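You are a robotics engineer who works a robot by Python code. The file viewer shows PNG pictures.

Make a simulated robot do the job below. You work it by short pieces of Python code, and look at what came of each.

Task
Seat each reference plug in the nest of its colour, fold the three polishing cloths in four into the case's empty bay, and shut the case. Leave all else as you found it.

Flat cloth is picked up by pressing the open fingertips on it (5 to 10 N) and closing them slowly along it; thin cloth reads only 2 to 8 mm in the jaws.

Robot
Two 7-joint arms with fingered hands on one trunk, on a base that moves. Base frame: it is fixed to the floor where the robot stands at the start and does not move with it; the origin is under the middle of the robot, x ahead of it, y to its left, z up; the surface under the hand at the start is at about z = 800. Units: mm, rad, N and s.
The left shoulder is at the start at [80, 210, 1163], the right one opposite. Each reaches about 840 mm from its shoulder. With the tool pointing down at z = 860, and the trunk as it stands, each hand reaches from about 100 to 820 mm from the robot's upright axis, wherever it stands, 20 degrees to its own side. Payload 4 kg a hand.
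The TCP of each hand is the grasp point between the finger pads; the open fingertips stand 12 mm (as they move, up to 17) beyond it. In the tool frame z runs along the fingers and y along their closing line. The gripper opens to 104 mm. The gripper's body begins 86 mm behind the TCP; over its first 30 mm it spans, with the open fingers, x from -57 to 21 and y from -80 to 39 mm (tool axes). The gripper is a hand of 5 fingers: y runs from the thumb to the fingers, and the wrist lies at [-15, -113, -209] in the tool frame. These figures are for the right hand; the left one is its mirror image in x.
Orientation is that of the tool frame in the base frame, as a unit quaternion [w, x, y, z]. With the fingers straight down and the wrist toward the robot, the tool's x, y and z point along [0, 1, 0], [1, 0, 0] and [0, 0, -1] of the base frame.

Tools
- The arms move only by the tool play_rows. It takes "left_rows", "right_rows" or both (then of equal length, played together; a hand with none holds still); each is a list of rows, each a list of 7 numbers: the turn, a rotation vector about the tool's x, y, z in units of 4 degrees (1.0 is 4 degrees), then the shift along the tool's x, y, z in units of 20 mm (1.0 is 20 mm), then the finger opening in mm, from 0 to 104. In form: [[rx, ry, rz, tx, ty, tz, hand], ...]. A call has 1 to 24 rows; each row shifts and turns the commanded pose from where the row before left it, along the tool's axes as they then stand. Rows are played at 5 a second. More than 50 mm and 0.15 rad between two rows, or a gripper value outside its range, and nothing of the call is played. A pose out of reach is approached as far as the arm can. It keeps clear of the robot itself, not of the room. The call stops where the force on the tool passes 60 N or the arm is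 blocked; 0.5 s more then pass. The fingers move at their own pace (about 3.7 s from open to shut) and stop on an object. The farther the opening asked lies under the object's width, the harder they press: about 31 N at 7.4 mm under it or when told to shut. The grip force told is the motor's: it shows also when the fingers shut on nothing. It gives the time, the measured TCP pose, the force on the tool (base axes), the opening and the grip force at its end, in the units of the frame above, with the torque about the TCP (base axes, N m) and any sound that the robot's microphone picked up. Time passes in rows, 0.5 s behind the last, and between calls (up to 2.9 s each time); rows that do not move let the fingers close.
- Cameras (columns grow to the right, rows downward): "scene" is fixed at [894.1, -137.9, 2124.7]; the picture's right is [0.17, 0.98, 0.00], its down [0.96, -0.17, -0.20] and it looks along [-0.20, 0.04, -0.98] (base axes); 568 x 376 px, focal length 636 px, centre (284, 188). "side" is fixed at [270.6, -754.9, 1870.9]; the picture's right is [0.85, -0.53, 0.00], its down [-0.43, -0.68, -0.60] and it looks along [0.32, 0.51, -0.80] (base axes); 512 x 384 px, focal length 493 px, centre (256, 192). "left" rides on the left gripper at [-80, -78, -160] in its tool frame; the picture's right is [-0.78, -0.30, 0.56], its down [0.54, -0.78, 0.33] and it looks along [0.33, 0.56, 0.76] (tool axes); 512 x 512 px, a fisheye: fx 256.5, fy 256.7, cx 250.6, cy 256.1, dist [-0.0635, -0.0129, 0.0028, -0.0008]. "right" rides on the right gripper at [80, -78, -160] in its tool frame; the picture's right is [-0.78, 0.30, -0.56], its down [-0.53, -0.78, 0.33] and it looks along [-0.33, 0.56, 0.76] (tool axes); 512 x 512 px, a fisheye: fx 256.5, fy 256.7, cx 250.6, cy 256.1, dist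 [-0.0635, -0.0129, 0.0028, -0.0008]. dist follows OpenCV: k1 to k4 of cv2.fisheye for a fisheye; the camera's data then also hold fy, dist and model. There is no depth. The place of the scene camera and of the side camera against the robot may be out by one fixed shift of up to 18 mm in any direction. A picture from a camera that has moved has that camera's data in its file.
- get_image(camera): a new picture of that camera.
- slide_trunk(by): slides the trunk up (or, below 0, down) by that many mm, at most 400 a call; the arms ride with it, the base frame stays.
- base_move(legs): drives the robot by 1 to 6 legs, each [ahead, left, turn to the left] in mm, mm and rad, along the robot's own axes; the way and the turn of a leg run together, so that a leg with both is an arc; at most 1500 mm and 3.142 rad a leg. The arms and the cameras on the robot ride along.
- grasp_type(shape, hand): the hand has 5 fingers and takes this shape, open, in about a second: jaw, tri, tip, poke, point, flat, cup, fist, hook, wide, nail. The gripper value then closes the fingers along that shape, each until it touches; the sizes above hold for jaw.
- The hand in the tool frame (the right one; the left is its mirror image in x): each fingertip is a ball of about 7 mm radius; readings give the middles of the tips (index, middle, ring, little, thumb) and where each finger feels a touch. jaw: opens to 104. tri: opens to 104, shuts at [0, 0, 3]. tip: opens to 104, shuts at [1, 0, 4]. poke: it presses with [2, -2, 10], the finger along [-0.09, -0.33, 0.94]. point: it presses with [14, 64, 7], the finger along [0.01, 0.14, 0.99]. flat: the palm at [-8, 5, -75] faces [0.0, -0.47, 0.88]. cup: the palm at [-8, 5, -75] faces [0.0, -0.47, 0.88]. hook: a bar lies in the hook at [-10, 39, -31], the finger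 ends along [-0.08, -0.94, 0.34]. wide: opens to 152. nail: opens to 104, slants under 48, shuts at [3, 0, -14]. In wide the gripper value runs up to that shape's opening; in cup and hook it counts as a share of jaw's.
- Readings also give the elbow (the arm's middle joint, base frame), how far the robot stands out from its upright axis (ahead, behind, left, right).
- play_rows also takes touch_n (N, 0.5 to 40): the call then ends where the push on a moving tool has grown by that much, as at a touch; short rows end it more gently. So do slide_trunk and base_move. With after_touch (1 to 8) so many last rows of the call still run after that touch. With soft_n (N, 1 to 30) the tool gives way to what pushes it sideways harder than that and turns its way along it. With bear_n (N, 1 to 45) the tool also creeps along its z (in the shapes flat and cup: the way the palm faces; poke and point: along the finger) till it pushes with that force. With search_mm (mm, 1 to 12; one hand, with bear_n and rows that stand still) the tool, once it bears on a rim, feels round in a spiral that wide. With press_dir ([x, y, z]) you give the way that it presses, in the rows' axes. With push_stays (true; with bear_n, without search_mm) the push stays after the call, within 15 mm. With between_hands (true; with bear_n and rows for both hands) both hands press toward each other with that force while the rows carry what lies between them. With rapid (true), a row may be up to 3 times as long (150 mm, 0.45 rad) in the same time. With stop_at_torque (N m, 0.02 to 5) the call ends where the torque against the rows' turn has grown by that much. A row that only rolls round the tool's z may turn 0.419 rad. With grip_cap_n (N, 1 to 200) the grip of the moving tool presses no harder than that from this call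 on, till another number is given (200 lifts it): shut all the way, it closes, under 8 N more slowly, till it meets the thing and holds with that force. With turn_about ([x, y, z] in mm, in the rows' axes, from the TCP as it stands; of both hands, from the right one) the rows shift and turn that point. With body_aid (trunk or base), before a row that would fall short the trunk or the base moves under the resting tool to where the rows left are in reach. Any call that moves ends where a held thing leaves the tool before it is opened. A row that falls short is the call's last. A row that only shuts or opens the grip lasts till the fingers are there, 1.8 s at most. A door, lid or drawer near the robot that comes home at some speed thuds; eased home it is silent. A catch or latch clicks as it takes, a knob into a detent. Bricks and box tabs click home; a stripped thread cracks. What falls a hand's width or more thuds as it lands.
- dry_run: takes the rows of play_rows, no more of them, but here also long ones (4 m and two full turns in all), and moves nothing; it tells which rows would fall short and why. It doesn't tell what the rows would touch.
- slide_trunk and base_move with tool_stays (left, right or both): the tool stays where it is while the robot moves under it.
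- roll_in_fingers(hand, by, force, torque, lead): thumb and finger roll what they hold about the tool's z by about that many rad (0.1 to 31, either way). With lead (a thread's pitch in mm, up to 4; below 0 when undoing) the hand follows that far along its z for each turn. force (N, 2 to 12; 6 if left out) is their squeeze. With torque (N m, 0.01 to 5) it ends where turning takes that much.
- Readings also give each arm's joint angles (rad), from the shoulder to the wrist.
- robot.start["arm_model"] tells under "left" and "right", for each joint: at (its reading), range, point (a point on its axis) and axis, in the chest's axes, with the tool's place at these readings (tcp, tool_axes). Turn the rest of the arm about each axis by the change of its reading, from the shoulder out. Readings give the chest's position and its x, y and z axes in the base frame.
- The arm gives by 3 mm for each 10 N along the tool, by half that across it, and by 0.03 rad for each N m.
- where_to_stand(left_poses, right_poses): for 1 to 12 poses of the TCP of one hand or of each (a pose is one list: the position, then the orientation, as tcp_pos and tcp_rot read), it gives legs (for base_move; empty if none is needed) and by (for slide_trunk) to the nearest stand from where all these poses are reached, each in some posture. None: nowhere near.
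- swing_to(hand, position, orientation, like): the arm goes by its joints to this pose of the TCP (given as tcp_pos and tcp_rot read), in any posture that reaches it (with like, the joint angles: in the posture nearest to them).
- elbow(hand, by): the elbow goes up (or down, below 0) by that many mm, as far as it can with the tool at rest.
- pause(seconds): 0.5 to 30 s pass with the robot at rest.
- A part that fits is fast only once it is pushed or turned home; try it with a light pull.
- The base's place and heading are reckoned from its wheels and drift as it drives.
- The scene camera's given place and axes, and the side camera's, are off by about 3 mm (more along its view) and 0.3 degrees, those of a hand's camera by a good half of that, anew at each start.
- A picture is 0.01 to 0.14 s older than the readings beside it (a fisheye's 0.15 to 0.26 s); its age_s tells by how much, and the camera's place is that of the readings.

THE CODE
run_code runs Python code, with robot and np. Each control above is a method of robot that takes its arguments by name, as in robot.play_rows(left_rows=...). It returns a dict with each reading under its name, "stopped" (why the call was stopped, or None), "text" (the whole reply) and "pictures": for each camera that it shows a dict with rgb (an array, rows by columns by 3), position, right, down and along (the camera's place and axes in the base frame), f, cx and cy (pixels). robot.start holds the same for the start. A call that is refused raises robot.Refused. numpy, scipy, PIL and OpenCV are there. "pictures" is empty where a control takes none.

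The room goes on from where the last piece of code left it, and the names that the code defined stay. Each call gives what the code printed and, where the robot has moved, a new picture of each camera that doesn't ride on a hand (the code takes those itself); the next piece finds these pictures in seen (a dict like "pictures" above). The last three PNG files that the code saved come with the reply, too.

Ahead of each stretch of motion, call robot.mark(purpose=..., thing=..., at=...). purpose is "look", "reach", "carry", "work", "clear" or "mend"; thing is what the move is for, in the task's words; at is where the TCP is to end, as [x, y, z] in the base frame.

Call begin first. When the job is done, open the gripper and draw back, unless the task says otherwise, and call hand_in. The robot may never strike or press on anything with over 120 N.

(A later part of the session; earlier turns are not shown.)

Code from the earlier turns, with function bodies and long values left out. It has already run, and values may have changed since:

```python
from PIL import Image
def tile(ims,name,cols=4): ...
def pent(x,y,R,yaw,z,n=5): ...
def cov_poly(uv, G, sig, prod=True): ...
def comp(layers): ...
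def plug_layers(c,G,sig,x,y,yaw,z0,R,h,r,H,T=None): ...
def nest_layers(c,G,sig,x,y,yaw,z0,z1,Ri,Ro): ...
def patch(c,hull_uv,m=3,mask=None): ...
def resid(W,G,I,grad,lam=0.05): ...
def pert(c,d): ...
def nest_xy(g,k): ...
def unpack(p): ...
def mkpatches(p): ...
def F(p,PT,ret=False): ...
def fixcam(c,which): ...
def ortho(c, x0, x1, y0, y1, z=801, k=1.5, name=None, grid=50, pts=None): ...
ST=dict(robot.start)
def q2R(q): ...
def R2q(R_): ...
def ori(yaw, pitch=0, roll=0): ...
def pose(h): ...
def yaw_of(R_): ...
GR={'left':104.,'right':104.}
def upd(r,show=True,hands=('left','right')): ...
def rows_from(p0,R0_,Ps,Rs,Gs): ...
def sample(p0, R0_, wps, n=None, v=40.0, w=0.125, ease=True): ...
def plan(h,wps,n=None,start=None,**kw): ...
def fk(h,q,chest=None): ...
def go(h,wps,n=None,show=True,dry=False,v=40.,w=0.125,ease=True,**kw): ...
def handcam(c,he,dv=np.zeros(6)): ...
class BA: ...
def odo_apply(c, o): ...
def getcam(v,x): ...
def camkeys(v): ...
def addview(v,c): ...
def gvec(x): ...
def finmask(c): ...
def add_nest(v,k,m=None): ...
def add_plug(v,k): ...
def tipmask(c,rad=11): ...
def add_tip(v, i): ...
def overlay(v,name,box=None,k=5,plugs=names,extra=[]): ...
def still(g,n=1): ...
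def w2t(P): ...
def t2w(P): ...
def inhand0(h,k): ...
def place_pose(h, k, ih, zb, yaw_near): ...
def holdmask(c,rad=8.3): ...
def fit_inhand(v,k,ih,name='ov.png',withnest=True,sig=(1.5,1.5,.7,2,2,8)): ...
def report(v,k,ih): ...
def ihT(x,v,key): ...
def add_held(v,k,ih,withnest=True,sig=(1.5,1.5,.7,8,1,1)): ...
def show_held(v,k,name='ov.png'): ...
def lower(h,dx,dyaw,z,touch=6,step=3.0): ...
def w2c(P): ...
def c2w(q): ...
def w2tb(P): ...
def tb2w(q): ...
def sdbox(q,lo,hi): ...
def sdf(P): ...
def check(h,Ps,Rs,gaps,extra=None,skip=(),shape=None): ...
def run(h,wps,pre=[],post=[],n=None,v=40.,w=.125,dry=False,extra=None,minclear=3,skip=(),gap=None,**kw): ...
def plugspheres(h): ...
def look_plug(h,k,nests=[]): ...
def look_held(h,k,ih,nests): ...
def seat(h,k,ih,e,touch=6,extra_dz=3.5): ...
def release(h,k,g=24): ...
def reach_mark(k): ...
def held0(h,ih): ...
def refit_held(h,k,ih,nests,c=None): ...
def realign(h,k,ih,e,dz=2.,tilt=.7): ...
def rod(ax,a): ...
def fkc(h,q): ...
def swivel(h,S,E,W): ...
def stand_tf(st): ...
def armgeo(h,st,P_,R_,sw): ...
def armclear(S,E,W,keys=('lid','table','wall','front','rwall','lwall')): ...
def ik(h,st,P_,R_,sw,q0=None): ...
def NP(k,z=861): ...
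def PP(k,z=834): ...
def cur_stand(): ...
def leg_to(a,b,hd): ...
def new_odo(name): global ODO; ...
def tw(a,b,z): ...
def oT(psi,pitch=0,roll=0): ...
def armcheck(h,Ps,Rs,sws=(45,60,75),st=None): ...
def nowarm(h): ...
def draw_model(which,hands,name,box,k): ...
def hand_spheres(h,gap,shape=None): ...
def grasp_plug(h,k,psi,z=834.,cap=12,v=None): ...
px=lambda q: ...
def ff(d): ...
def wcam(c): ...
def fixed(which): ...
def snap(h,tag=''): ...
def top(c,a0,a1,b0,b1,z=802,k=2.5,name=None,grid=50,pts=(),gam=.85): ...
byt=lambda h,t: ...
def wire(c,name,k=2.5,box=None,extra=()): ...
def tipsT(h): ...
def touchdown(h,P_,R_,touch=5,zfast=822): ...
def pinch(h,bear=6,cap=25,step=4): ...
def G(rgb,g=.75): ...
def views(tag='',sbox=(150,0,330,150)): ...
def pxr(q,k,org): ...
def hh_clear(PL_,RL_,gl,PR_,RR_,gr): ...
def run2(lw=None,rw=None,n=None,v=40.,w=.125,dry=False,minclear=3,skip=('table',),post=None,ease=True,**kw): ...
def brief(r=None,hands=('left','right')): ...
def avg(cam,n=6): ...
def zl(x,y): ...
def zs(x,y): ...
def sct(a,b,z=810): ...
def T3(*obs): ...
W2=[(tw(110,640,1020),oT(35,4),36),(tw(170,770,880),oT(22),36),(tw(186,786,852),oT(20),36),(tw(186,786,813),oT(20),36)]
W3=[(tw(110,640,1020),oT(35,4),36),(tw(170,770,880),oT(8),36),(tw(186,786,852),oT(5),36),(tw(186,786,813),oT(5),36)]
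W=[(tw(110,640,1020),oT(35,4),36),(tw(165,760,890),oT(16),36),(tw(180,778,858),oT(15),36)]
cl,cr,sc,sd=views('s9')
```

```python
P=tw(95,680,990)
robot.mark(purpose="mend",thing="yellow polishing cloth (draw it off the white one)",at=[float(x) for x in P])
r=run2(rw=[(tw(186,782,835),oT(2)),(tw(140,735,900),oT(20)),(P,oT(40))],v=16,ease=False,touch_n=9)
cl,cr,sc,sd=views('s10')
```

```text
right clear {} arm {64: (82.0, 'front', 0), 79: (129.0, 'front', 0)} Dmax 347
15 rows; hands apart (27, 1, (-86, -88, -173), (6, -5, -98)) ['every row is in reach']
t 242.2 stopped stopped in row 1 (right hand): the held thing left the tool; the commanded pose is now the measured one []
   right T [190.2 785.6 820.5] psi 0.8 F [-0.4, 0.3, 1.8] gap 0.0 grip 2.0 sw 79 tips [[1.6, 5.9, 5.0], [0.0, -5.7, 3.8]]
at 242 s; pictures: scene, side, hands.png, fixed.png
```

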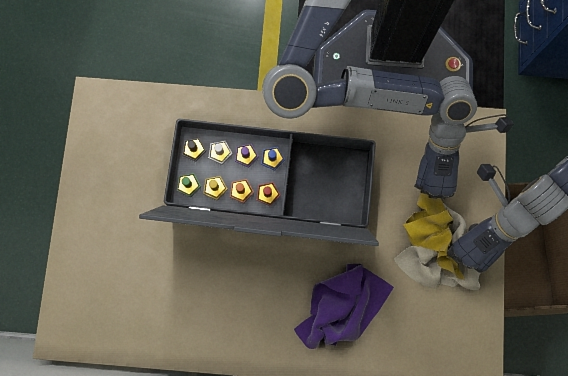

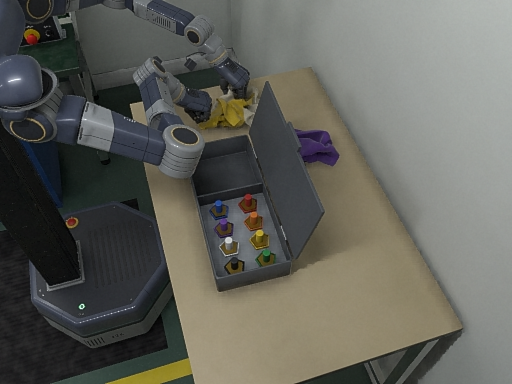

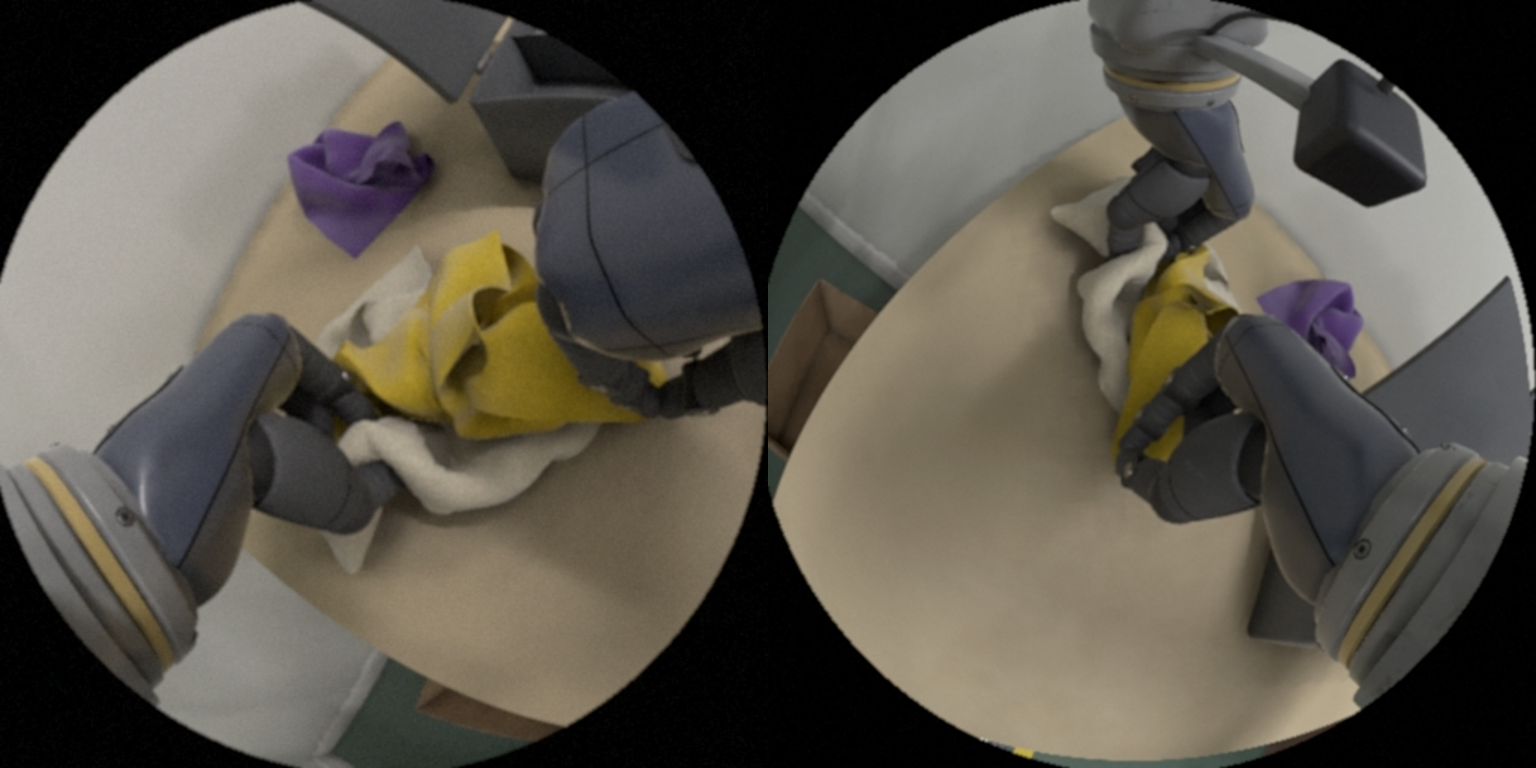

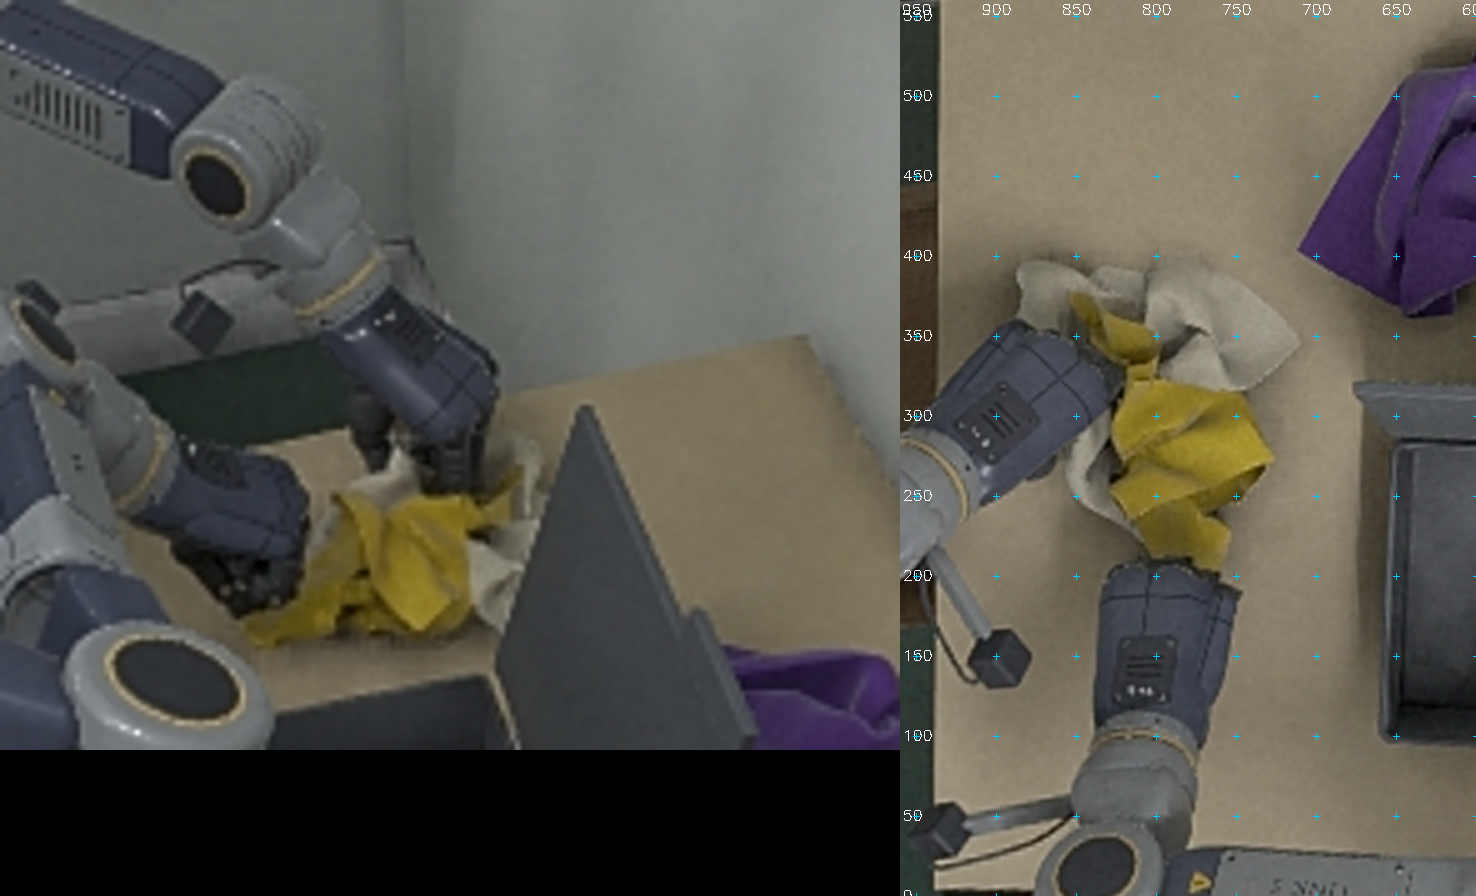

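```python
al=avg('left',3); ar=avg('right',3); asd=avg('side',3)
t1=Image.fromarray(G(al,.8)).crop((280,130,480,330)).resize((800,800),Image.LANCZOS)
t3=Image.fromarray(asd).crop((185,80,265,145)).resize((984,800),Image.LANCZOS)
T=Image.new('RGB',(1784,800)); T.paste(t1,(0,0)); T.paste(t3,(800,0)); T.save('z2.png')
cr['rgb']=ar; cl['rgb']=al; sd['rgb']=asd
tile([top(cr,150,300,720,870,z=803,k=4,grid=25,gam=.7),top(cl,150,300,720,870,z=803,k=4,grid=25),top(sd,150,300,720,870,z=803,k=4,grid=25)],'z1.png',3)
```

```text
at 242 s; pictures: z2.png, z1.png
```

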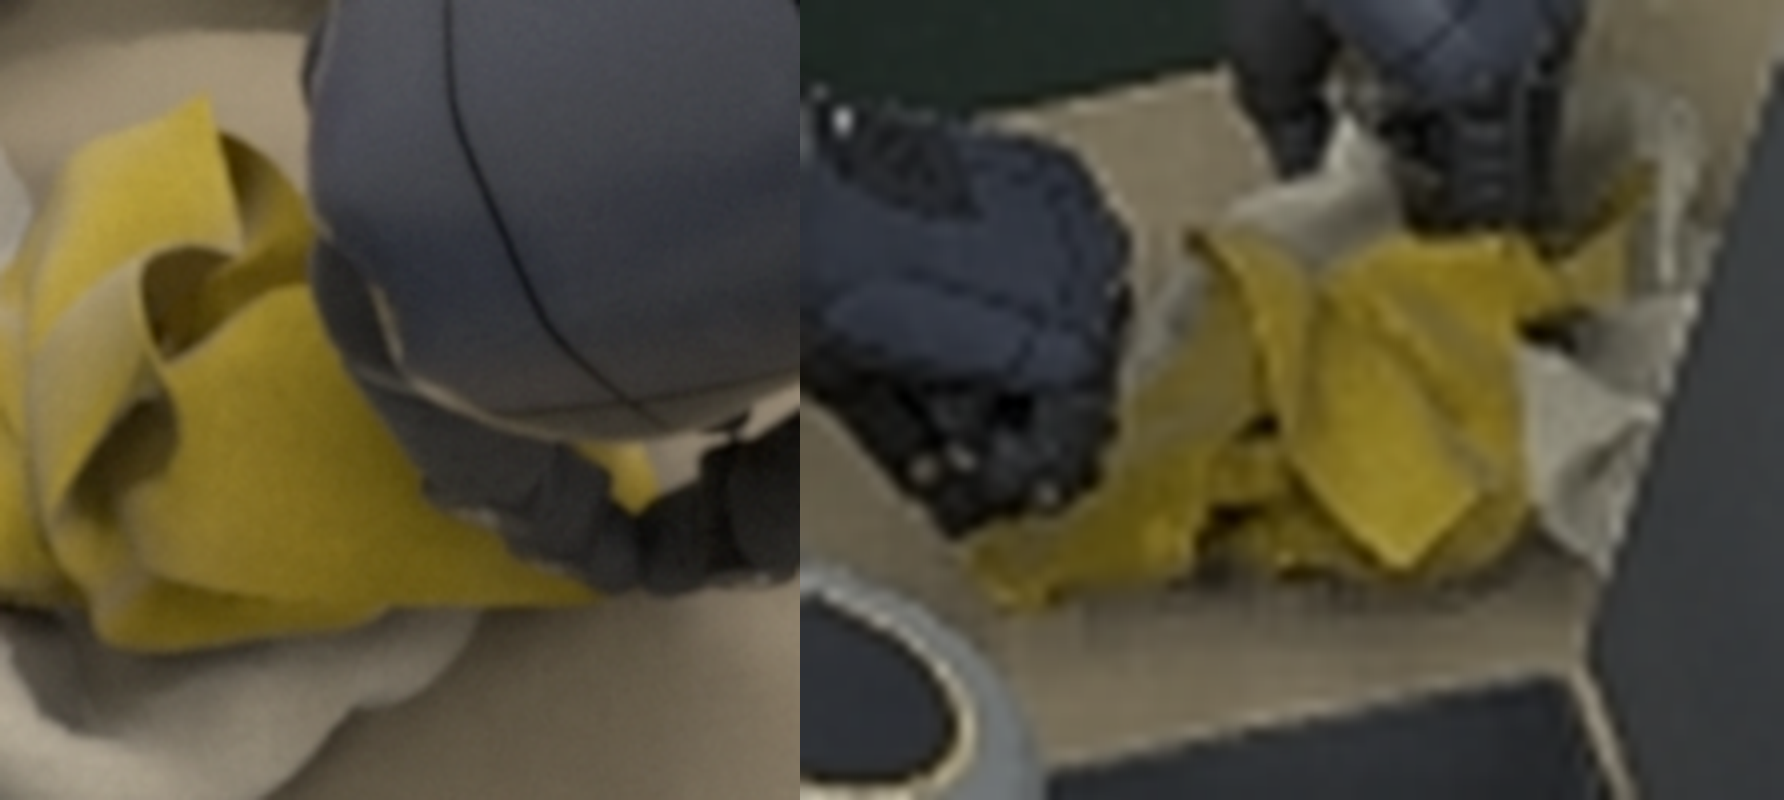

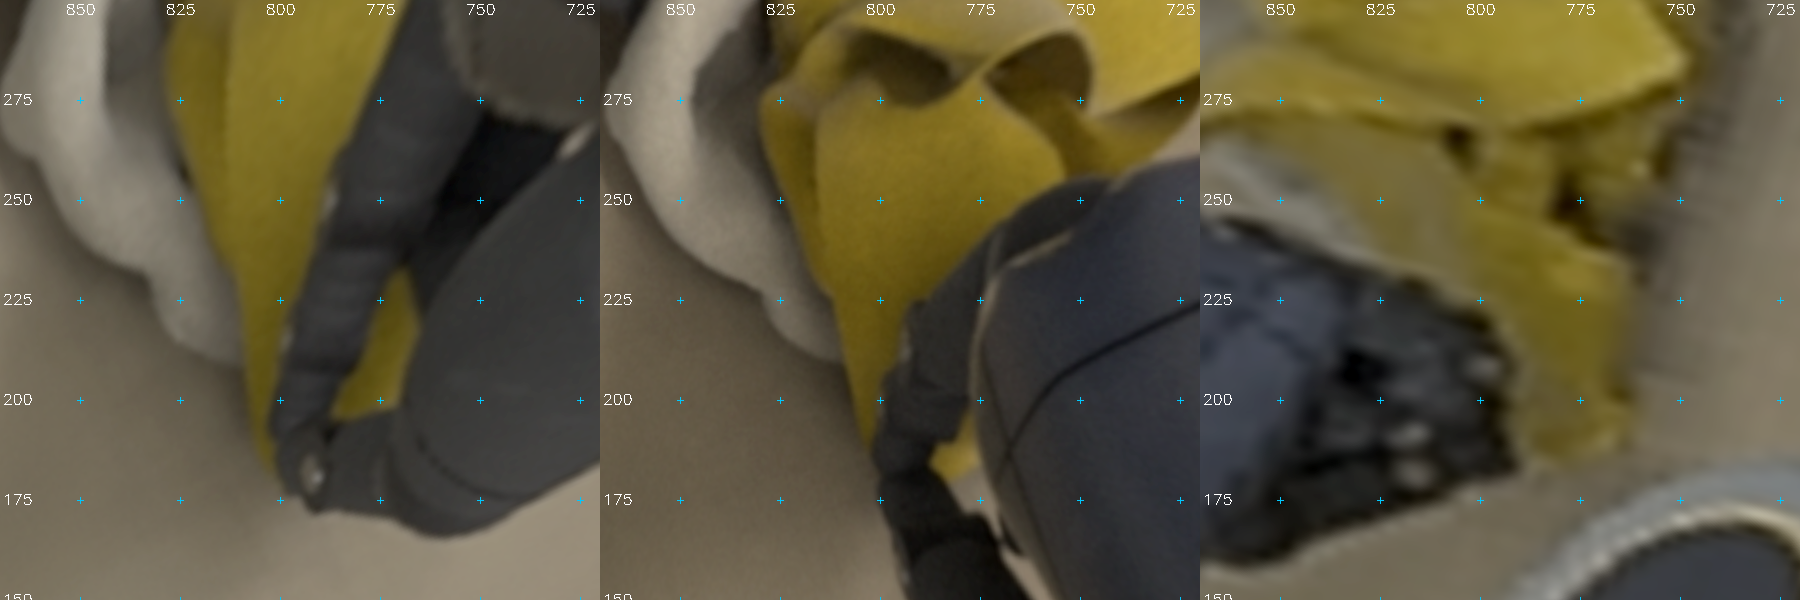

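```python
robot.mark(purpose="mend",thing="yellow polishing cloth (take its corner again)",at=[float(x) for x in tw(192,775,812)])
r=run2(rw=[(tw(191,780,836),oT(30),36),(tw(192,775,834),oT(65),36)],v=20)
touchdown('right',tw(192,775,805),oT(65))
pinch('right',cap=12)
cl,cr,sc,sd=views('s11')
```

```text
right clear {} arm {64: (82.0, 'front', 0), 79: (126.0, 'lwall', 9)} Dmax 369
11 rows; hands apart (31, 3, (-86, -88, -173), (6, -5, -98)) ['every row is in reach']
t 244.7 stopped None []
   right T [192.6 774.6 834.1] psi 65.0 F [0.0, 1.5, 1.2] gap 36.0 grip 0.0 sw 103 tips [[0.5, 25.0, 3.9], [0.4, -25.5, 3.1]]
clear {}
t 246.9 stopped: stopped in row 7 (right hand): the force on the tool changed by as much as was asked; the commanded pose now lies on the row's line, as far along as the tool got
  right [692.2 222.  812.4] yaw 50.8 z [-0. -0. -1.] F [0.8, -0.3, 1.6] gap 36.4 grip 0.1 elbow [492.0, -113.0, 1137.0]
    left_still pressing with : 24
    left_touch : [None, None, None, None, [-7.4, -9.9, 9.0]]
    right joints allow a turn about the tool's z of : [0.0, 0.0]
    stopped in row 7 (right hand) : the force on the tool changed by as much as was asked; the commanded pose now lies on the row's line, as far along as the tool got
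t 250.8 stopped: None
  right [691.8 222.7 810.3] yaw 50.8 z [-0.  0. -1.] F [-2.2, -1.3, 8.9] gap 9.0 grip 12.0 elbow [491.0, -113.1, 1134.0]
    left_mean force : [-2.01, -1.61, 23.97]
    left_still pressing with : 24
    left_touch : [None, None, None, None, [-6.4, -9.8, 9.3]]
    right_mean force : [-0.04, -0.45, 5.49]
    right joints allow a turn about the tool's z of : [0.0, 0.0]
[[1.6, 6.0, 2.5], [-7.9, -2.6, -58.8], [-24.9, -5.7, -64.8], [-36.5, -6.1, -70.1], [0.9, -3.8, 1.0]]
at 251 s; pictures: scene, side, hands.png, fixed.png
```

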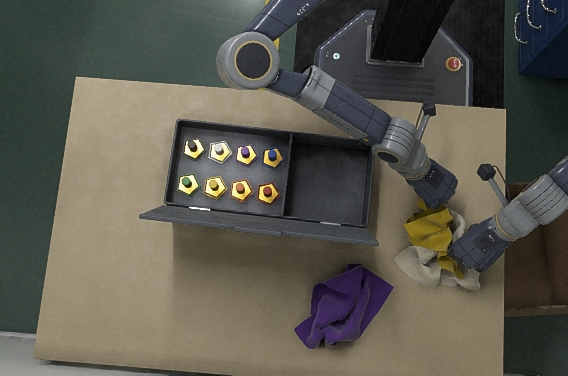

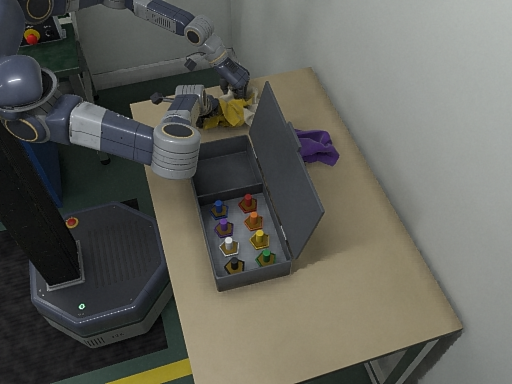

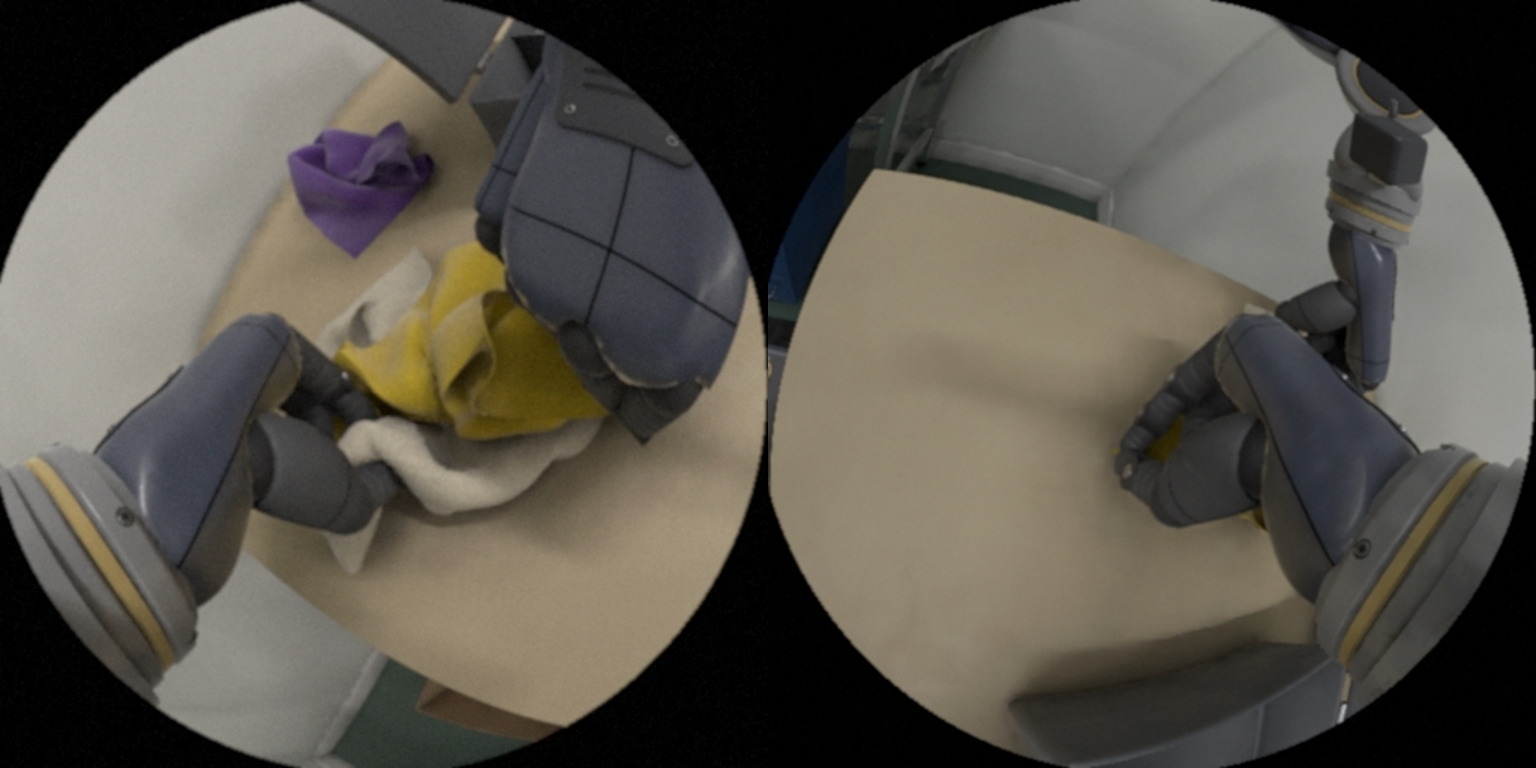

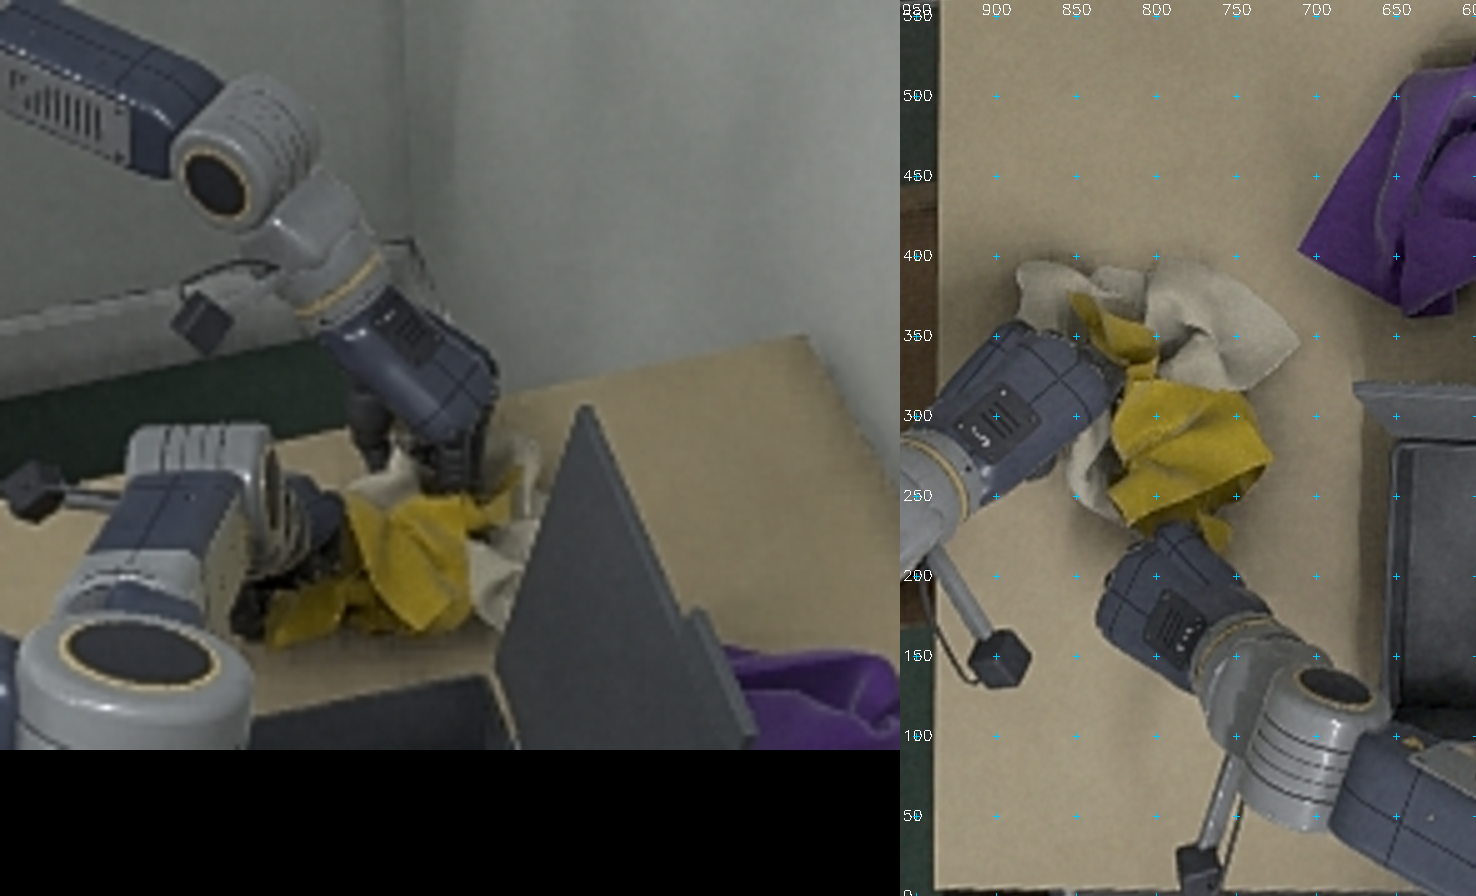

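```python
P=tw(95,680,990)
robot.mark(purpose="mend",thing="yellow polishing cloth (draw it off the white one)",at=[float(x) for x in P])
r=run2(rw=[(tw(189,772,835),oT(63)),(tw(140,730,900),oT(50)),(P,oT(45))],v=16,ease=False,touch_n=9)
cl,cr,sc,sd=views('s12')
```

```text
right clear {} arm {87: (117.0, 'lwall', 0), 102: (117.0, 'lwall', 0)} Dmax 369
15 rows; hands apart (33, 3, (-86, -88, -173), (6, 24, -76)) ['every row is in reach']
t 251.6 stopped stopped in row 1 (right hand): the held thing left the tool; the commanded pose is now the measured one []
   right T [190.5 773.8 820.2] psi 64.0 F [-0.4, 0.6, 1.6] gap 5.8 grip 0.1 sw 102 tips [[1.3, 8.1, 3.4], [-0.3, -5.3, 2.0]]
at 252 s; pictures: scene, side, hands.png, fixed.png
```

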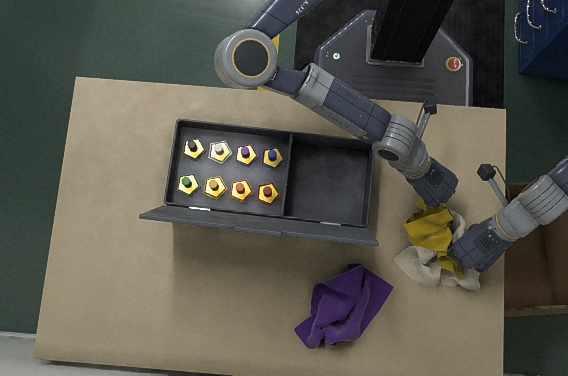

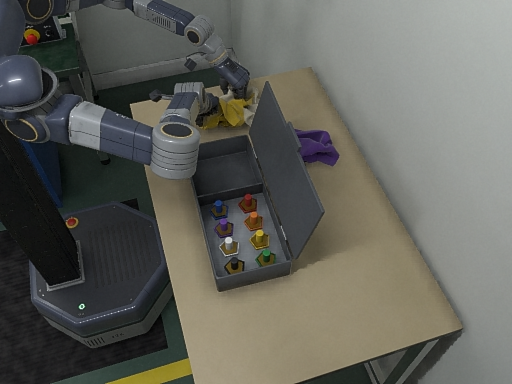

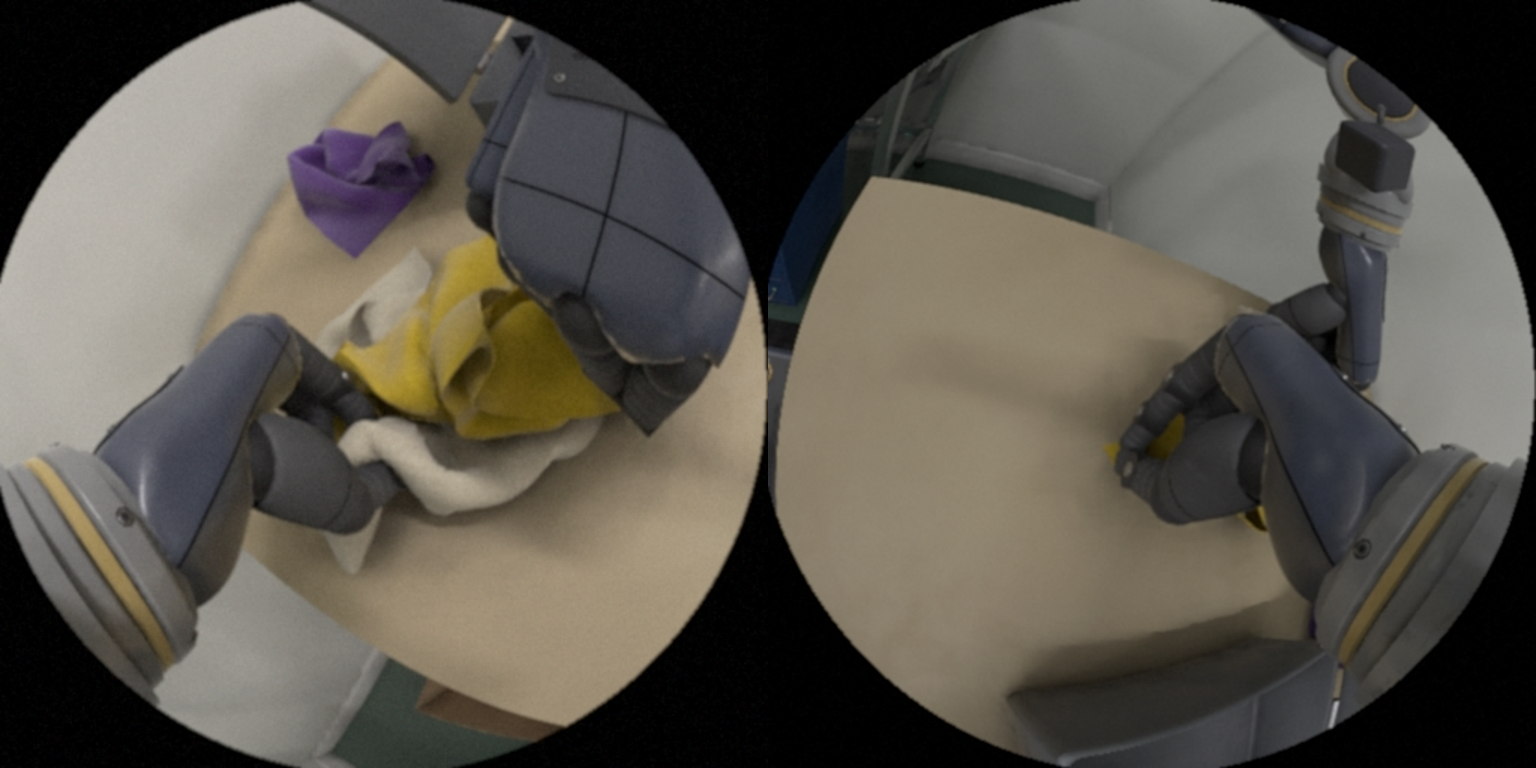

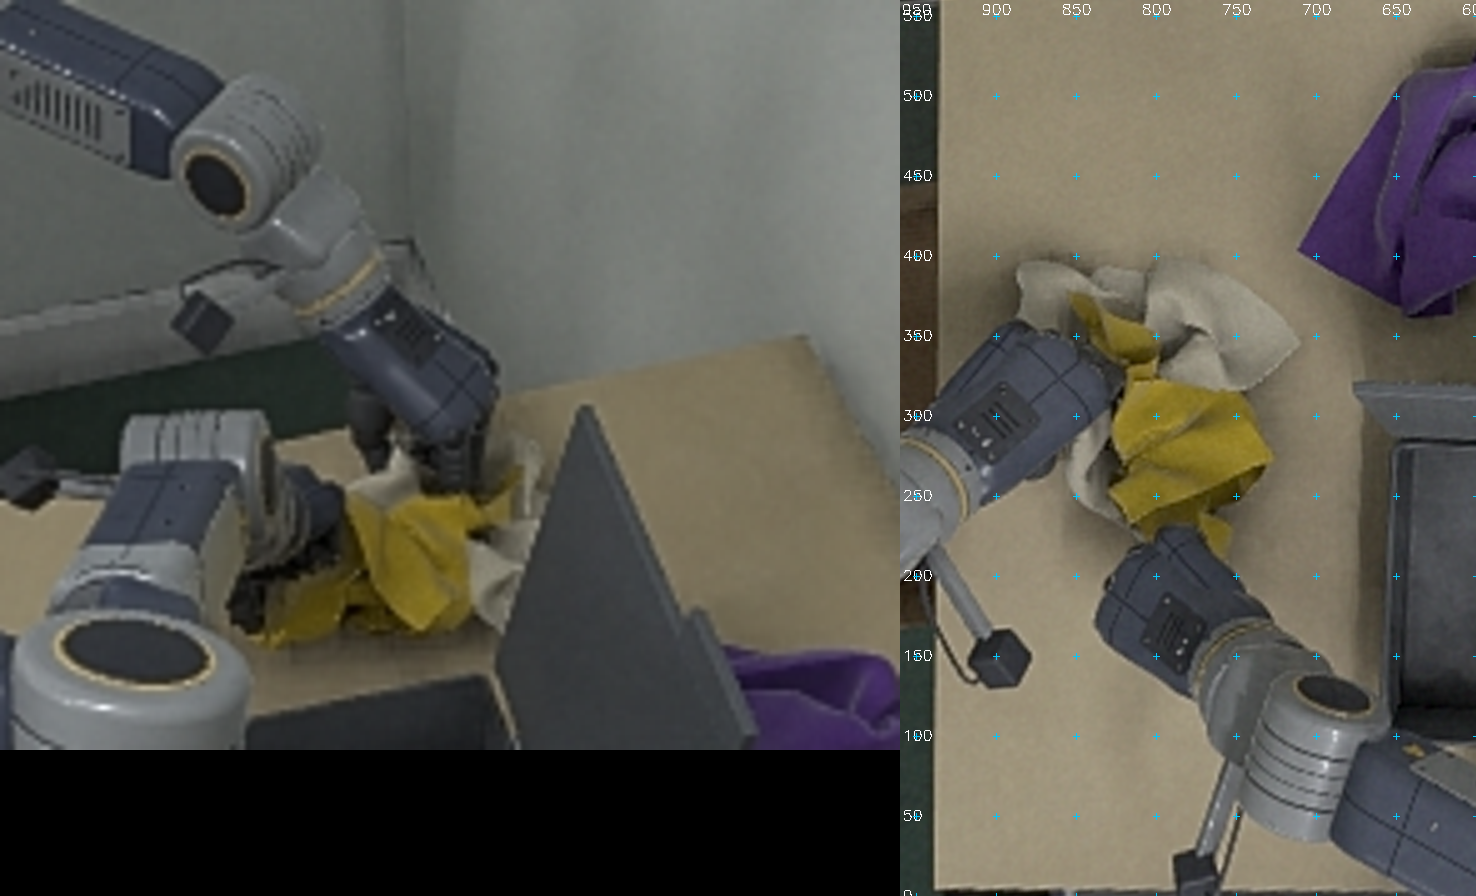

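```python
robot.mark(purpose="mend",thing="yellow polishing cloth (hold it down)",at=[float(x) for x in tw(192,777,811)])
touchdown('right',tw(192,777,805),oT(62))
r=robot.play_rows(right_rows=still(0,3),bear_n=14,push_stays=True); upd(r,False)
P=tw(415,868,890)
robot.mark(purpose="mend",thing="white polishing cloth (draw it off the yellow one)",at=[float(x) for x in P])
r=run2(lw=[(tw(318,845,835),oT(-45)),(tw(360,862,870),oT(-45)),(P,oT(-45))],v=14,ease=False,touch_n=35,grip_cap_n=14,dry=True)
```

```text
clear {}
t 253.4 stopped: stopped in row 6 (right hand): the force on the tool changed by as much as was asked; the commanded pose now lies on the row's line, as far along as the tool got
  right [692.9 224.1 812.6] yaw 48.1 z [ 0.  0. -1.] F [0.8, 0.5, 2.5] gap 0.0 grip 12.4 elbow [490.0, -114.0, 1129.0]
    left_still pressing with : 24
    left_touch : [None, None, None, None, [-6.6, -9.7, 8.7]]
    right joints allow a turn about the tool's z of : [2.618, 0.0]
    stopped in row 6 (right hand) : the force on the tool changed by as much as was asked; the commanded pose now lies on the row's line, as far along as the tool got
left clear {} arm {62: (182.0, 'table', 0), 77: (182.0, 'table', 0)} Dmax 527
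11 rows; hands apart (61, 0, (-6, -5, -98), (-42, 24, -76)) ['every row is in reach']
at 254 s; pictures: scene, side
```

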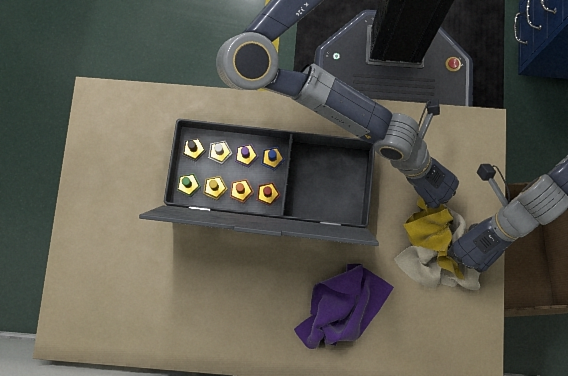

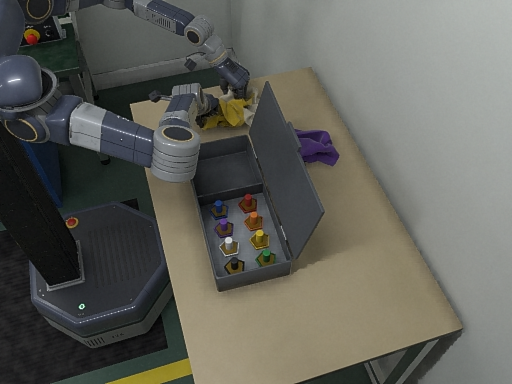

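```python
r=run2(lw=[(tw(318,845,842),oT(-45)),(tw(360,862,878),oT(-45)),(P,oT(-45))],v=14,ease=False,grip_cap_n=14)
print(ST['right_wrist_force'],ST.get('right_still pressing with'))
cl,cr,sc,sd=views('s13')
```

```text
left clear {} arm {62: (182.0, 'table', 0), 77: (182.0, 'table', 0)} Dmax 527
11 rows; hands apart (60, 0, (-6, -5, -98), (-42, 24, -76)) ['every row is in reach']
t 257.4 stopped None []
   left T [415.4 870.4 875.3] psi -45.0 F [-0.8, 1.7, -1.1] gap 4.7 grip 13.7 sw 77 tips [[-4.7, 3.5, 2.0], [-4.1, -8.9, 1.9]]
[-0.3, 0.5, 13.8] 14
at 257 s; pictures: scene, side, hands.png, fixed.png
```

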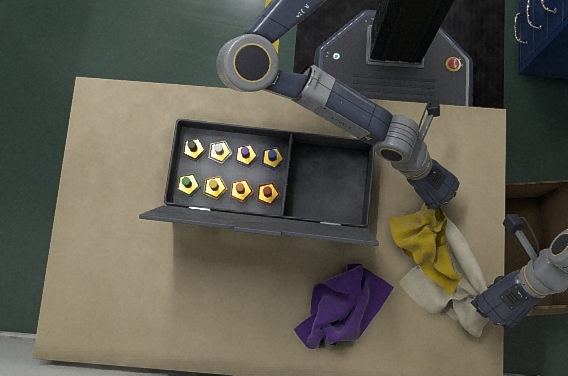

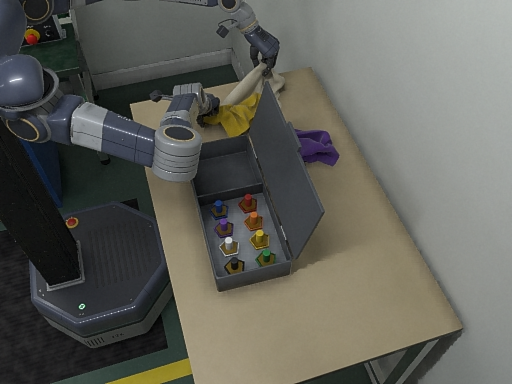

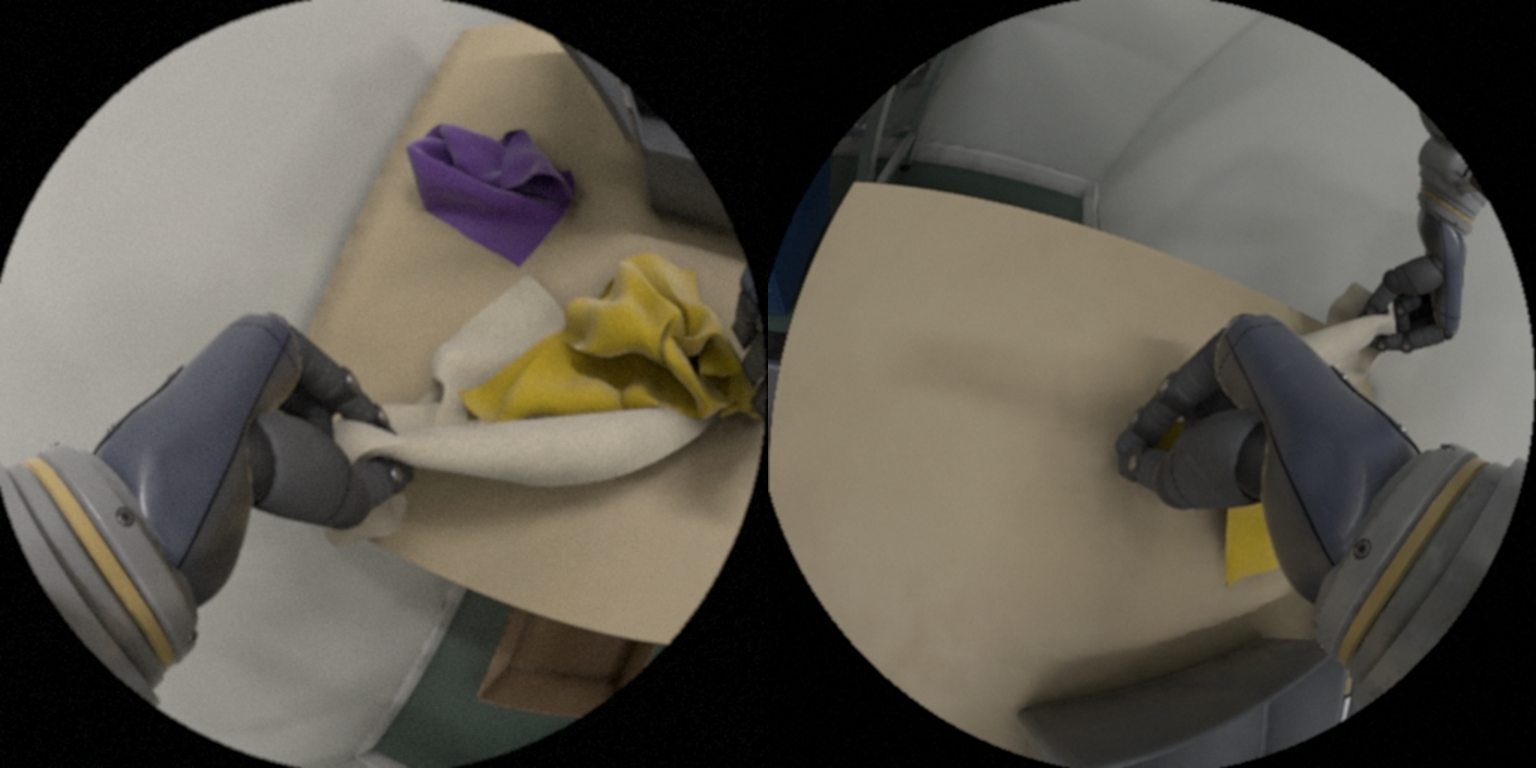

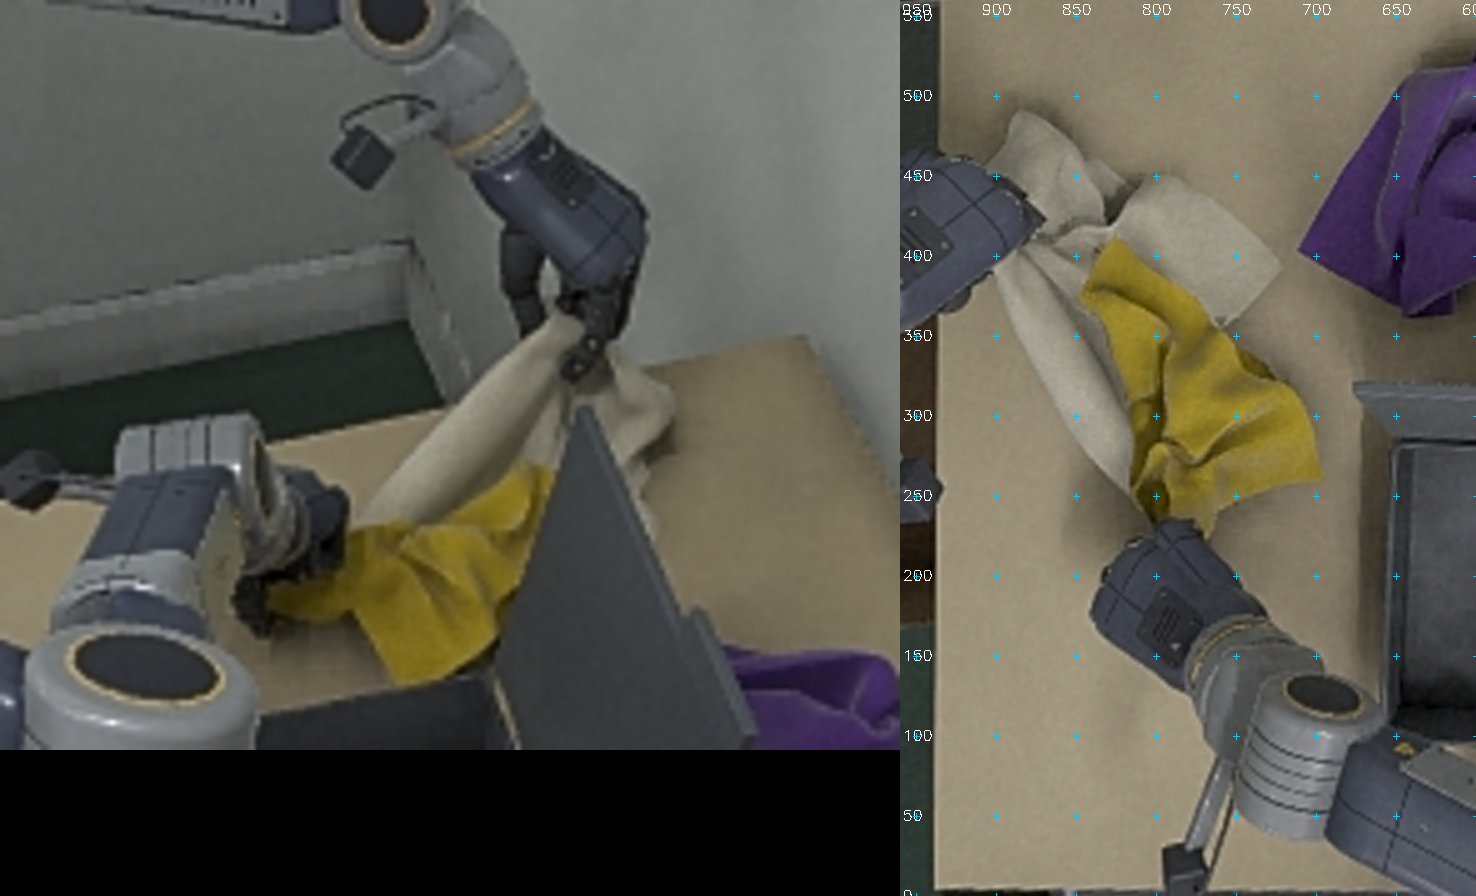

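```python
r=robot.play_rows(right_rows=still(0,3),bear_n=28,push_stays=True); upd(r,False)
P=tw(462,888,925)
robot.mark(purpose="mend",thing="white polishing cloth (draw it off the yellow one)",at=[float(x) for x in P])
r=run2(lw=[(P,oT(-42))],v=6,ease=False,touch_n=10)
print(ST['right_wrist_force'],ST.get('right_still pressing with'))
cl,cr,sc,sd=views('s14')
```

```text
left clear {} arm {62: (170.0, 'wall', 11), 77: (170.0, 'wall', 11)} Dmax 565
12 rows; hands apart (150, 0, (-86, -88, -173), (-42, -5, -98)) ['every row is in reach']
t 261.5 stopped None []
   left T [462.4 888.5 925.9] psi -42.1 F [-1.2, -0.3, -1.9] gap 4.7 grip 14.0 sw 73 tips [[-4.7, 3.5, 2.0], [-4.1, -8.9, 1.9]]
[-0.9, -1.8, 27.2] 28
at 262 s; pictures: scene, side, hands.png, fixed.png
```

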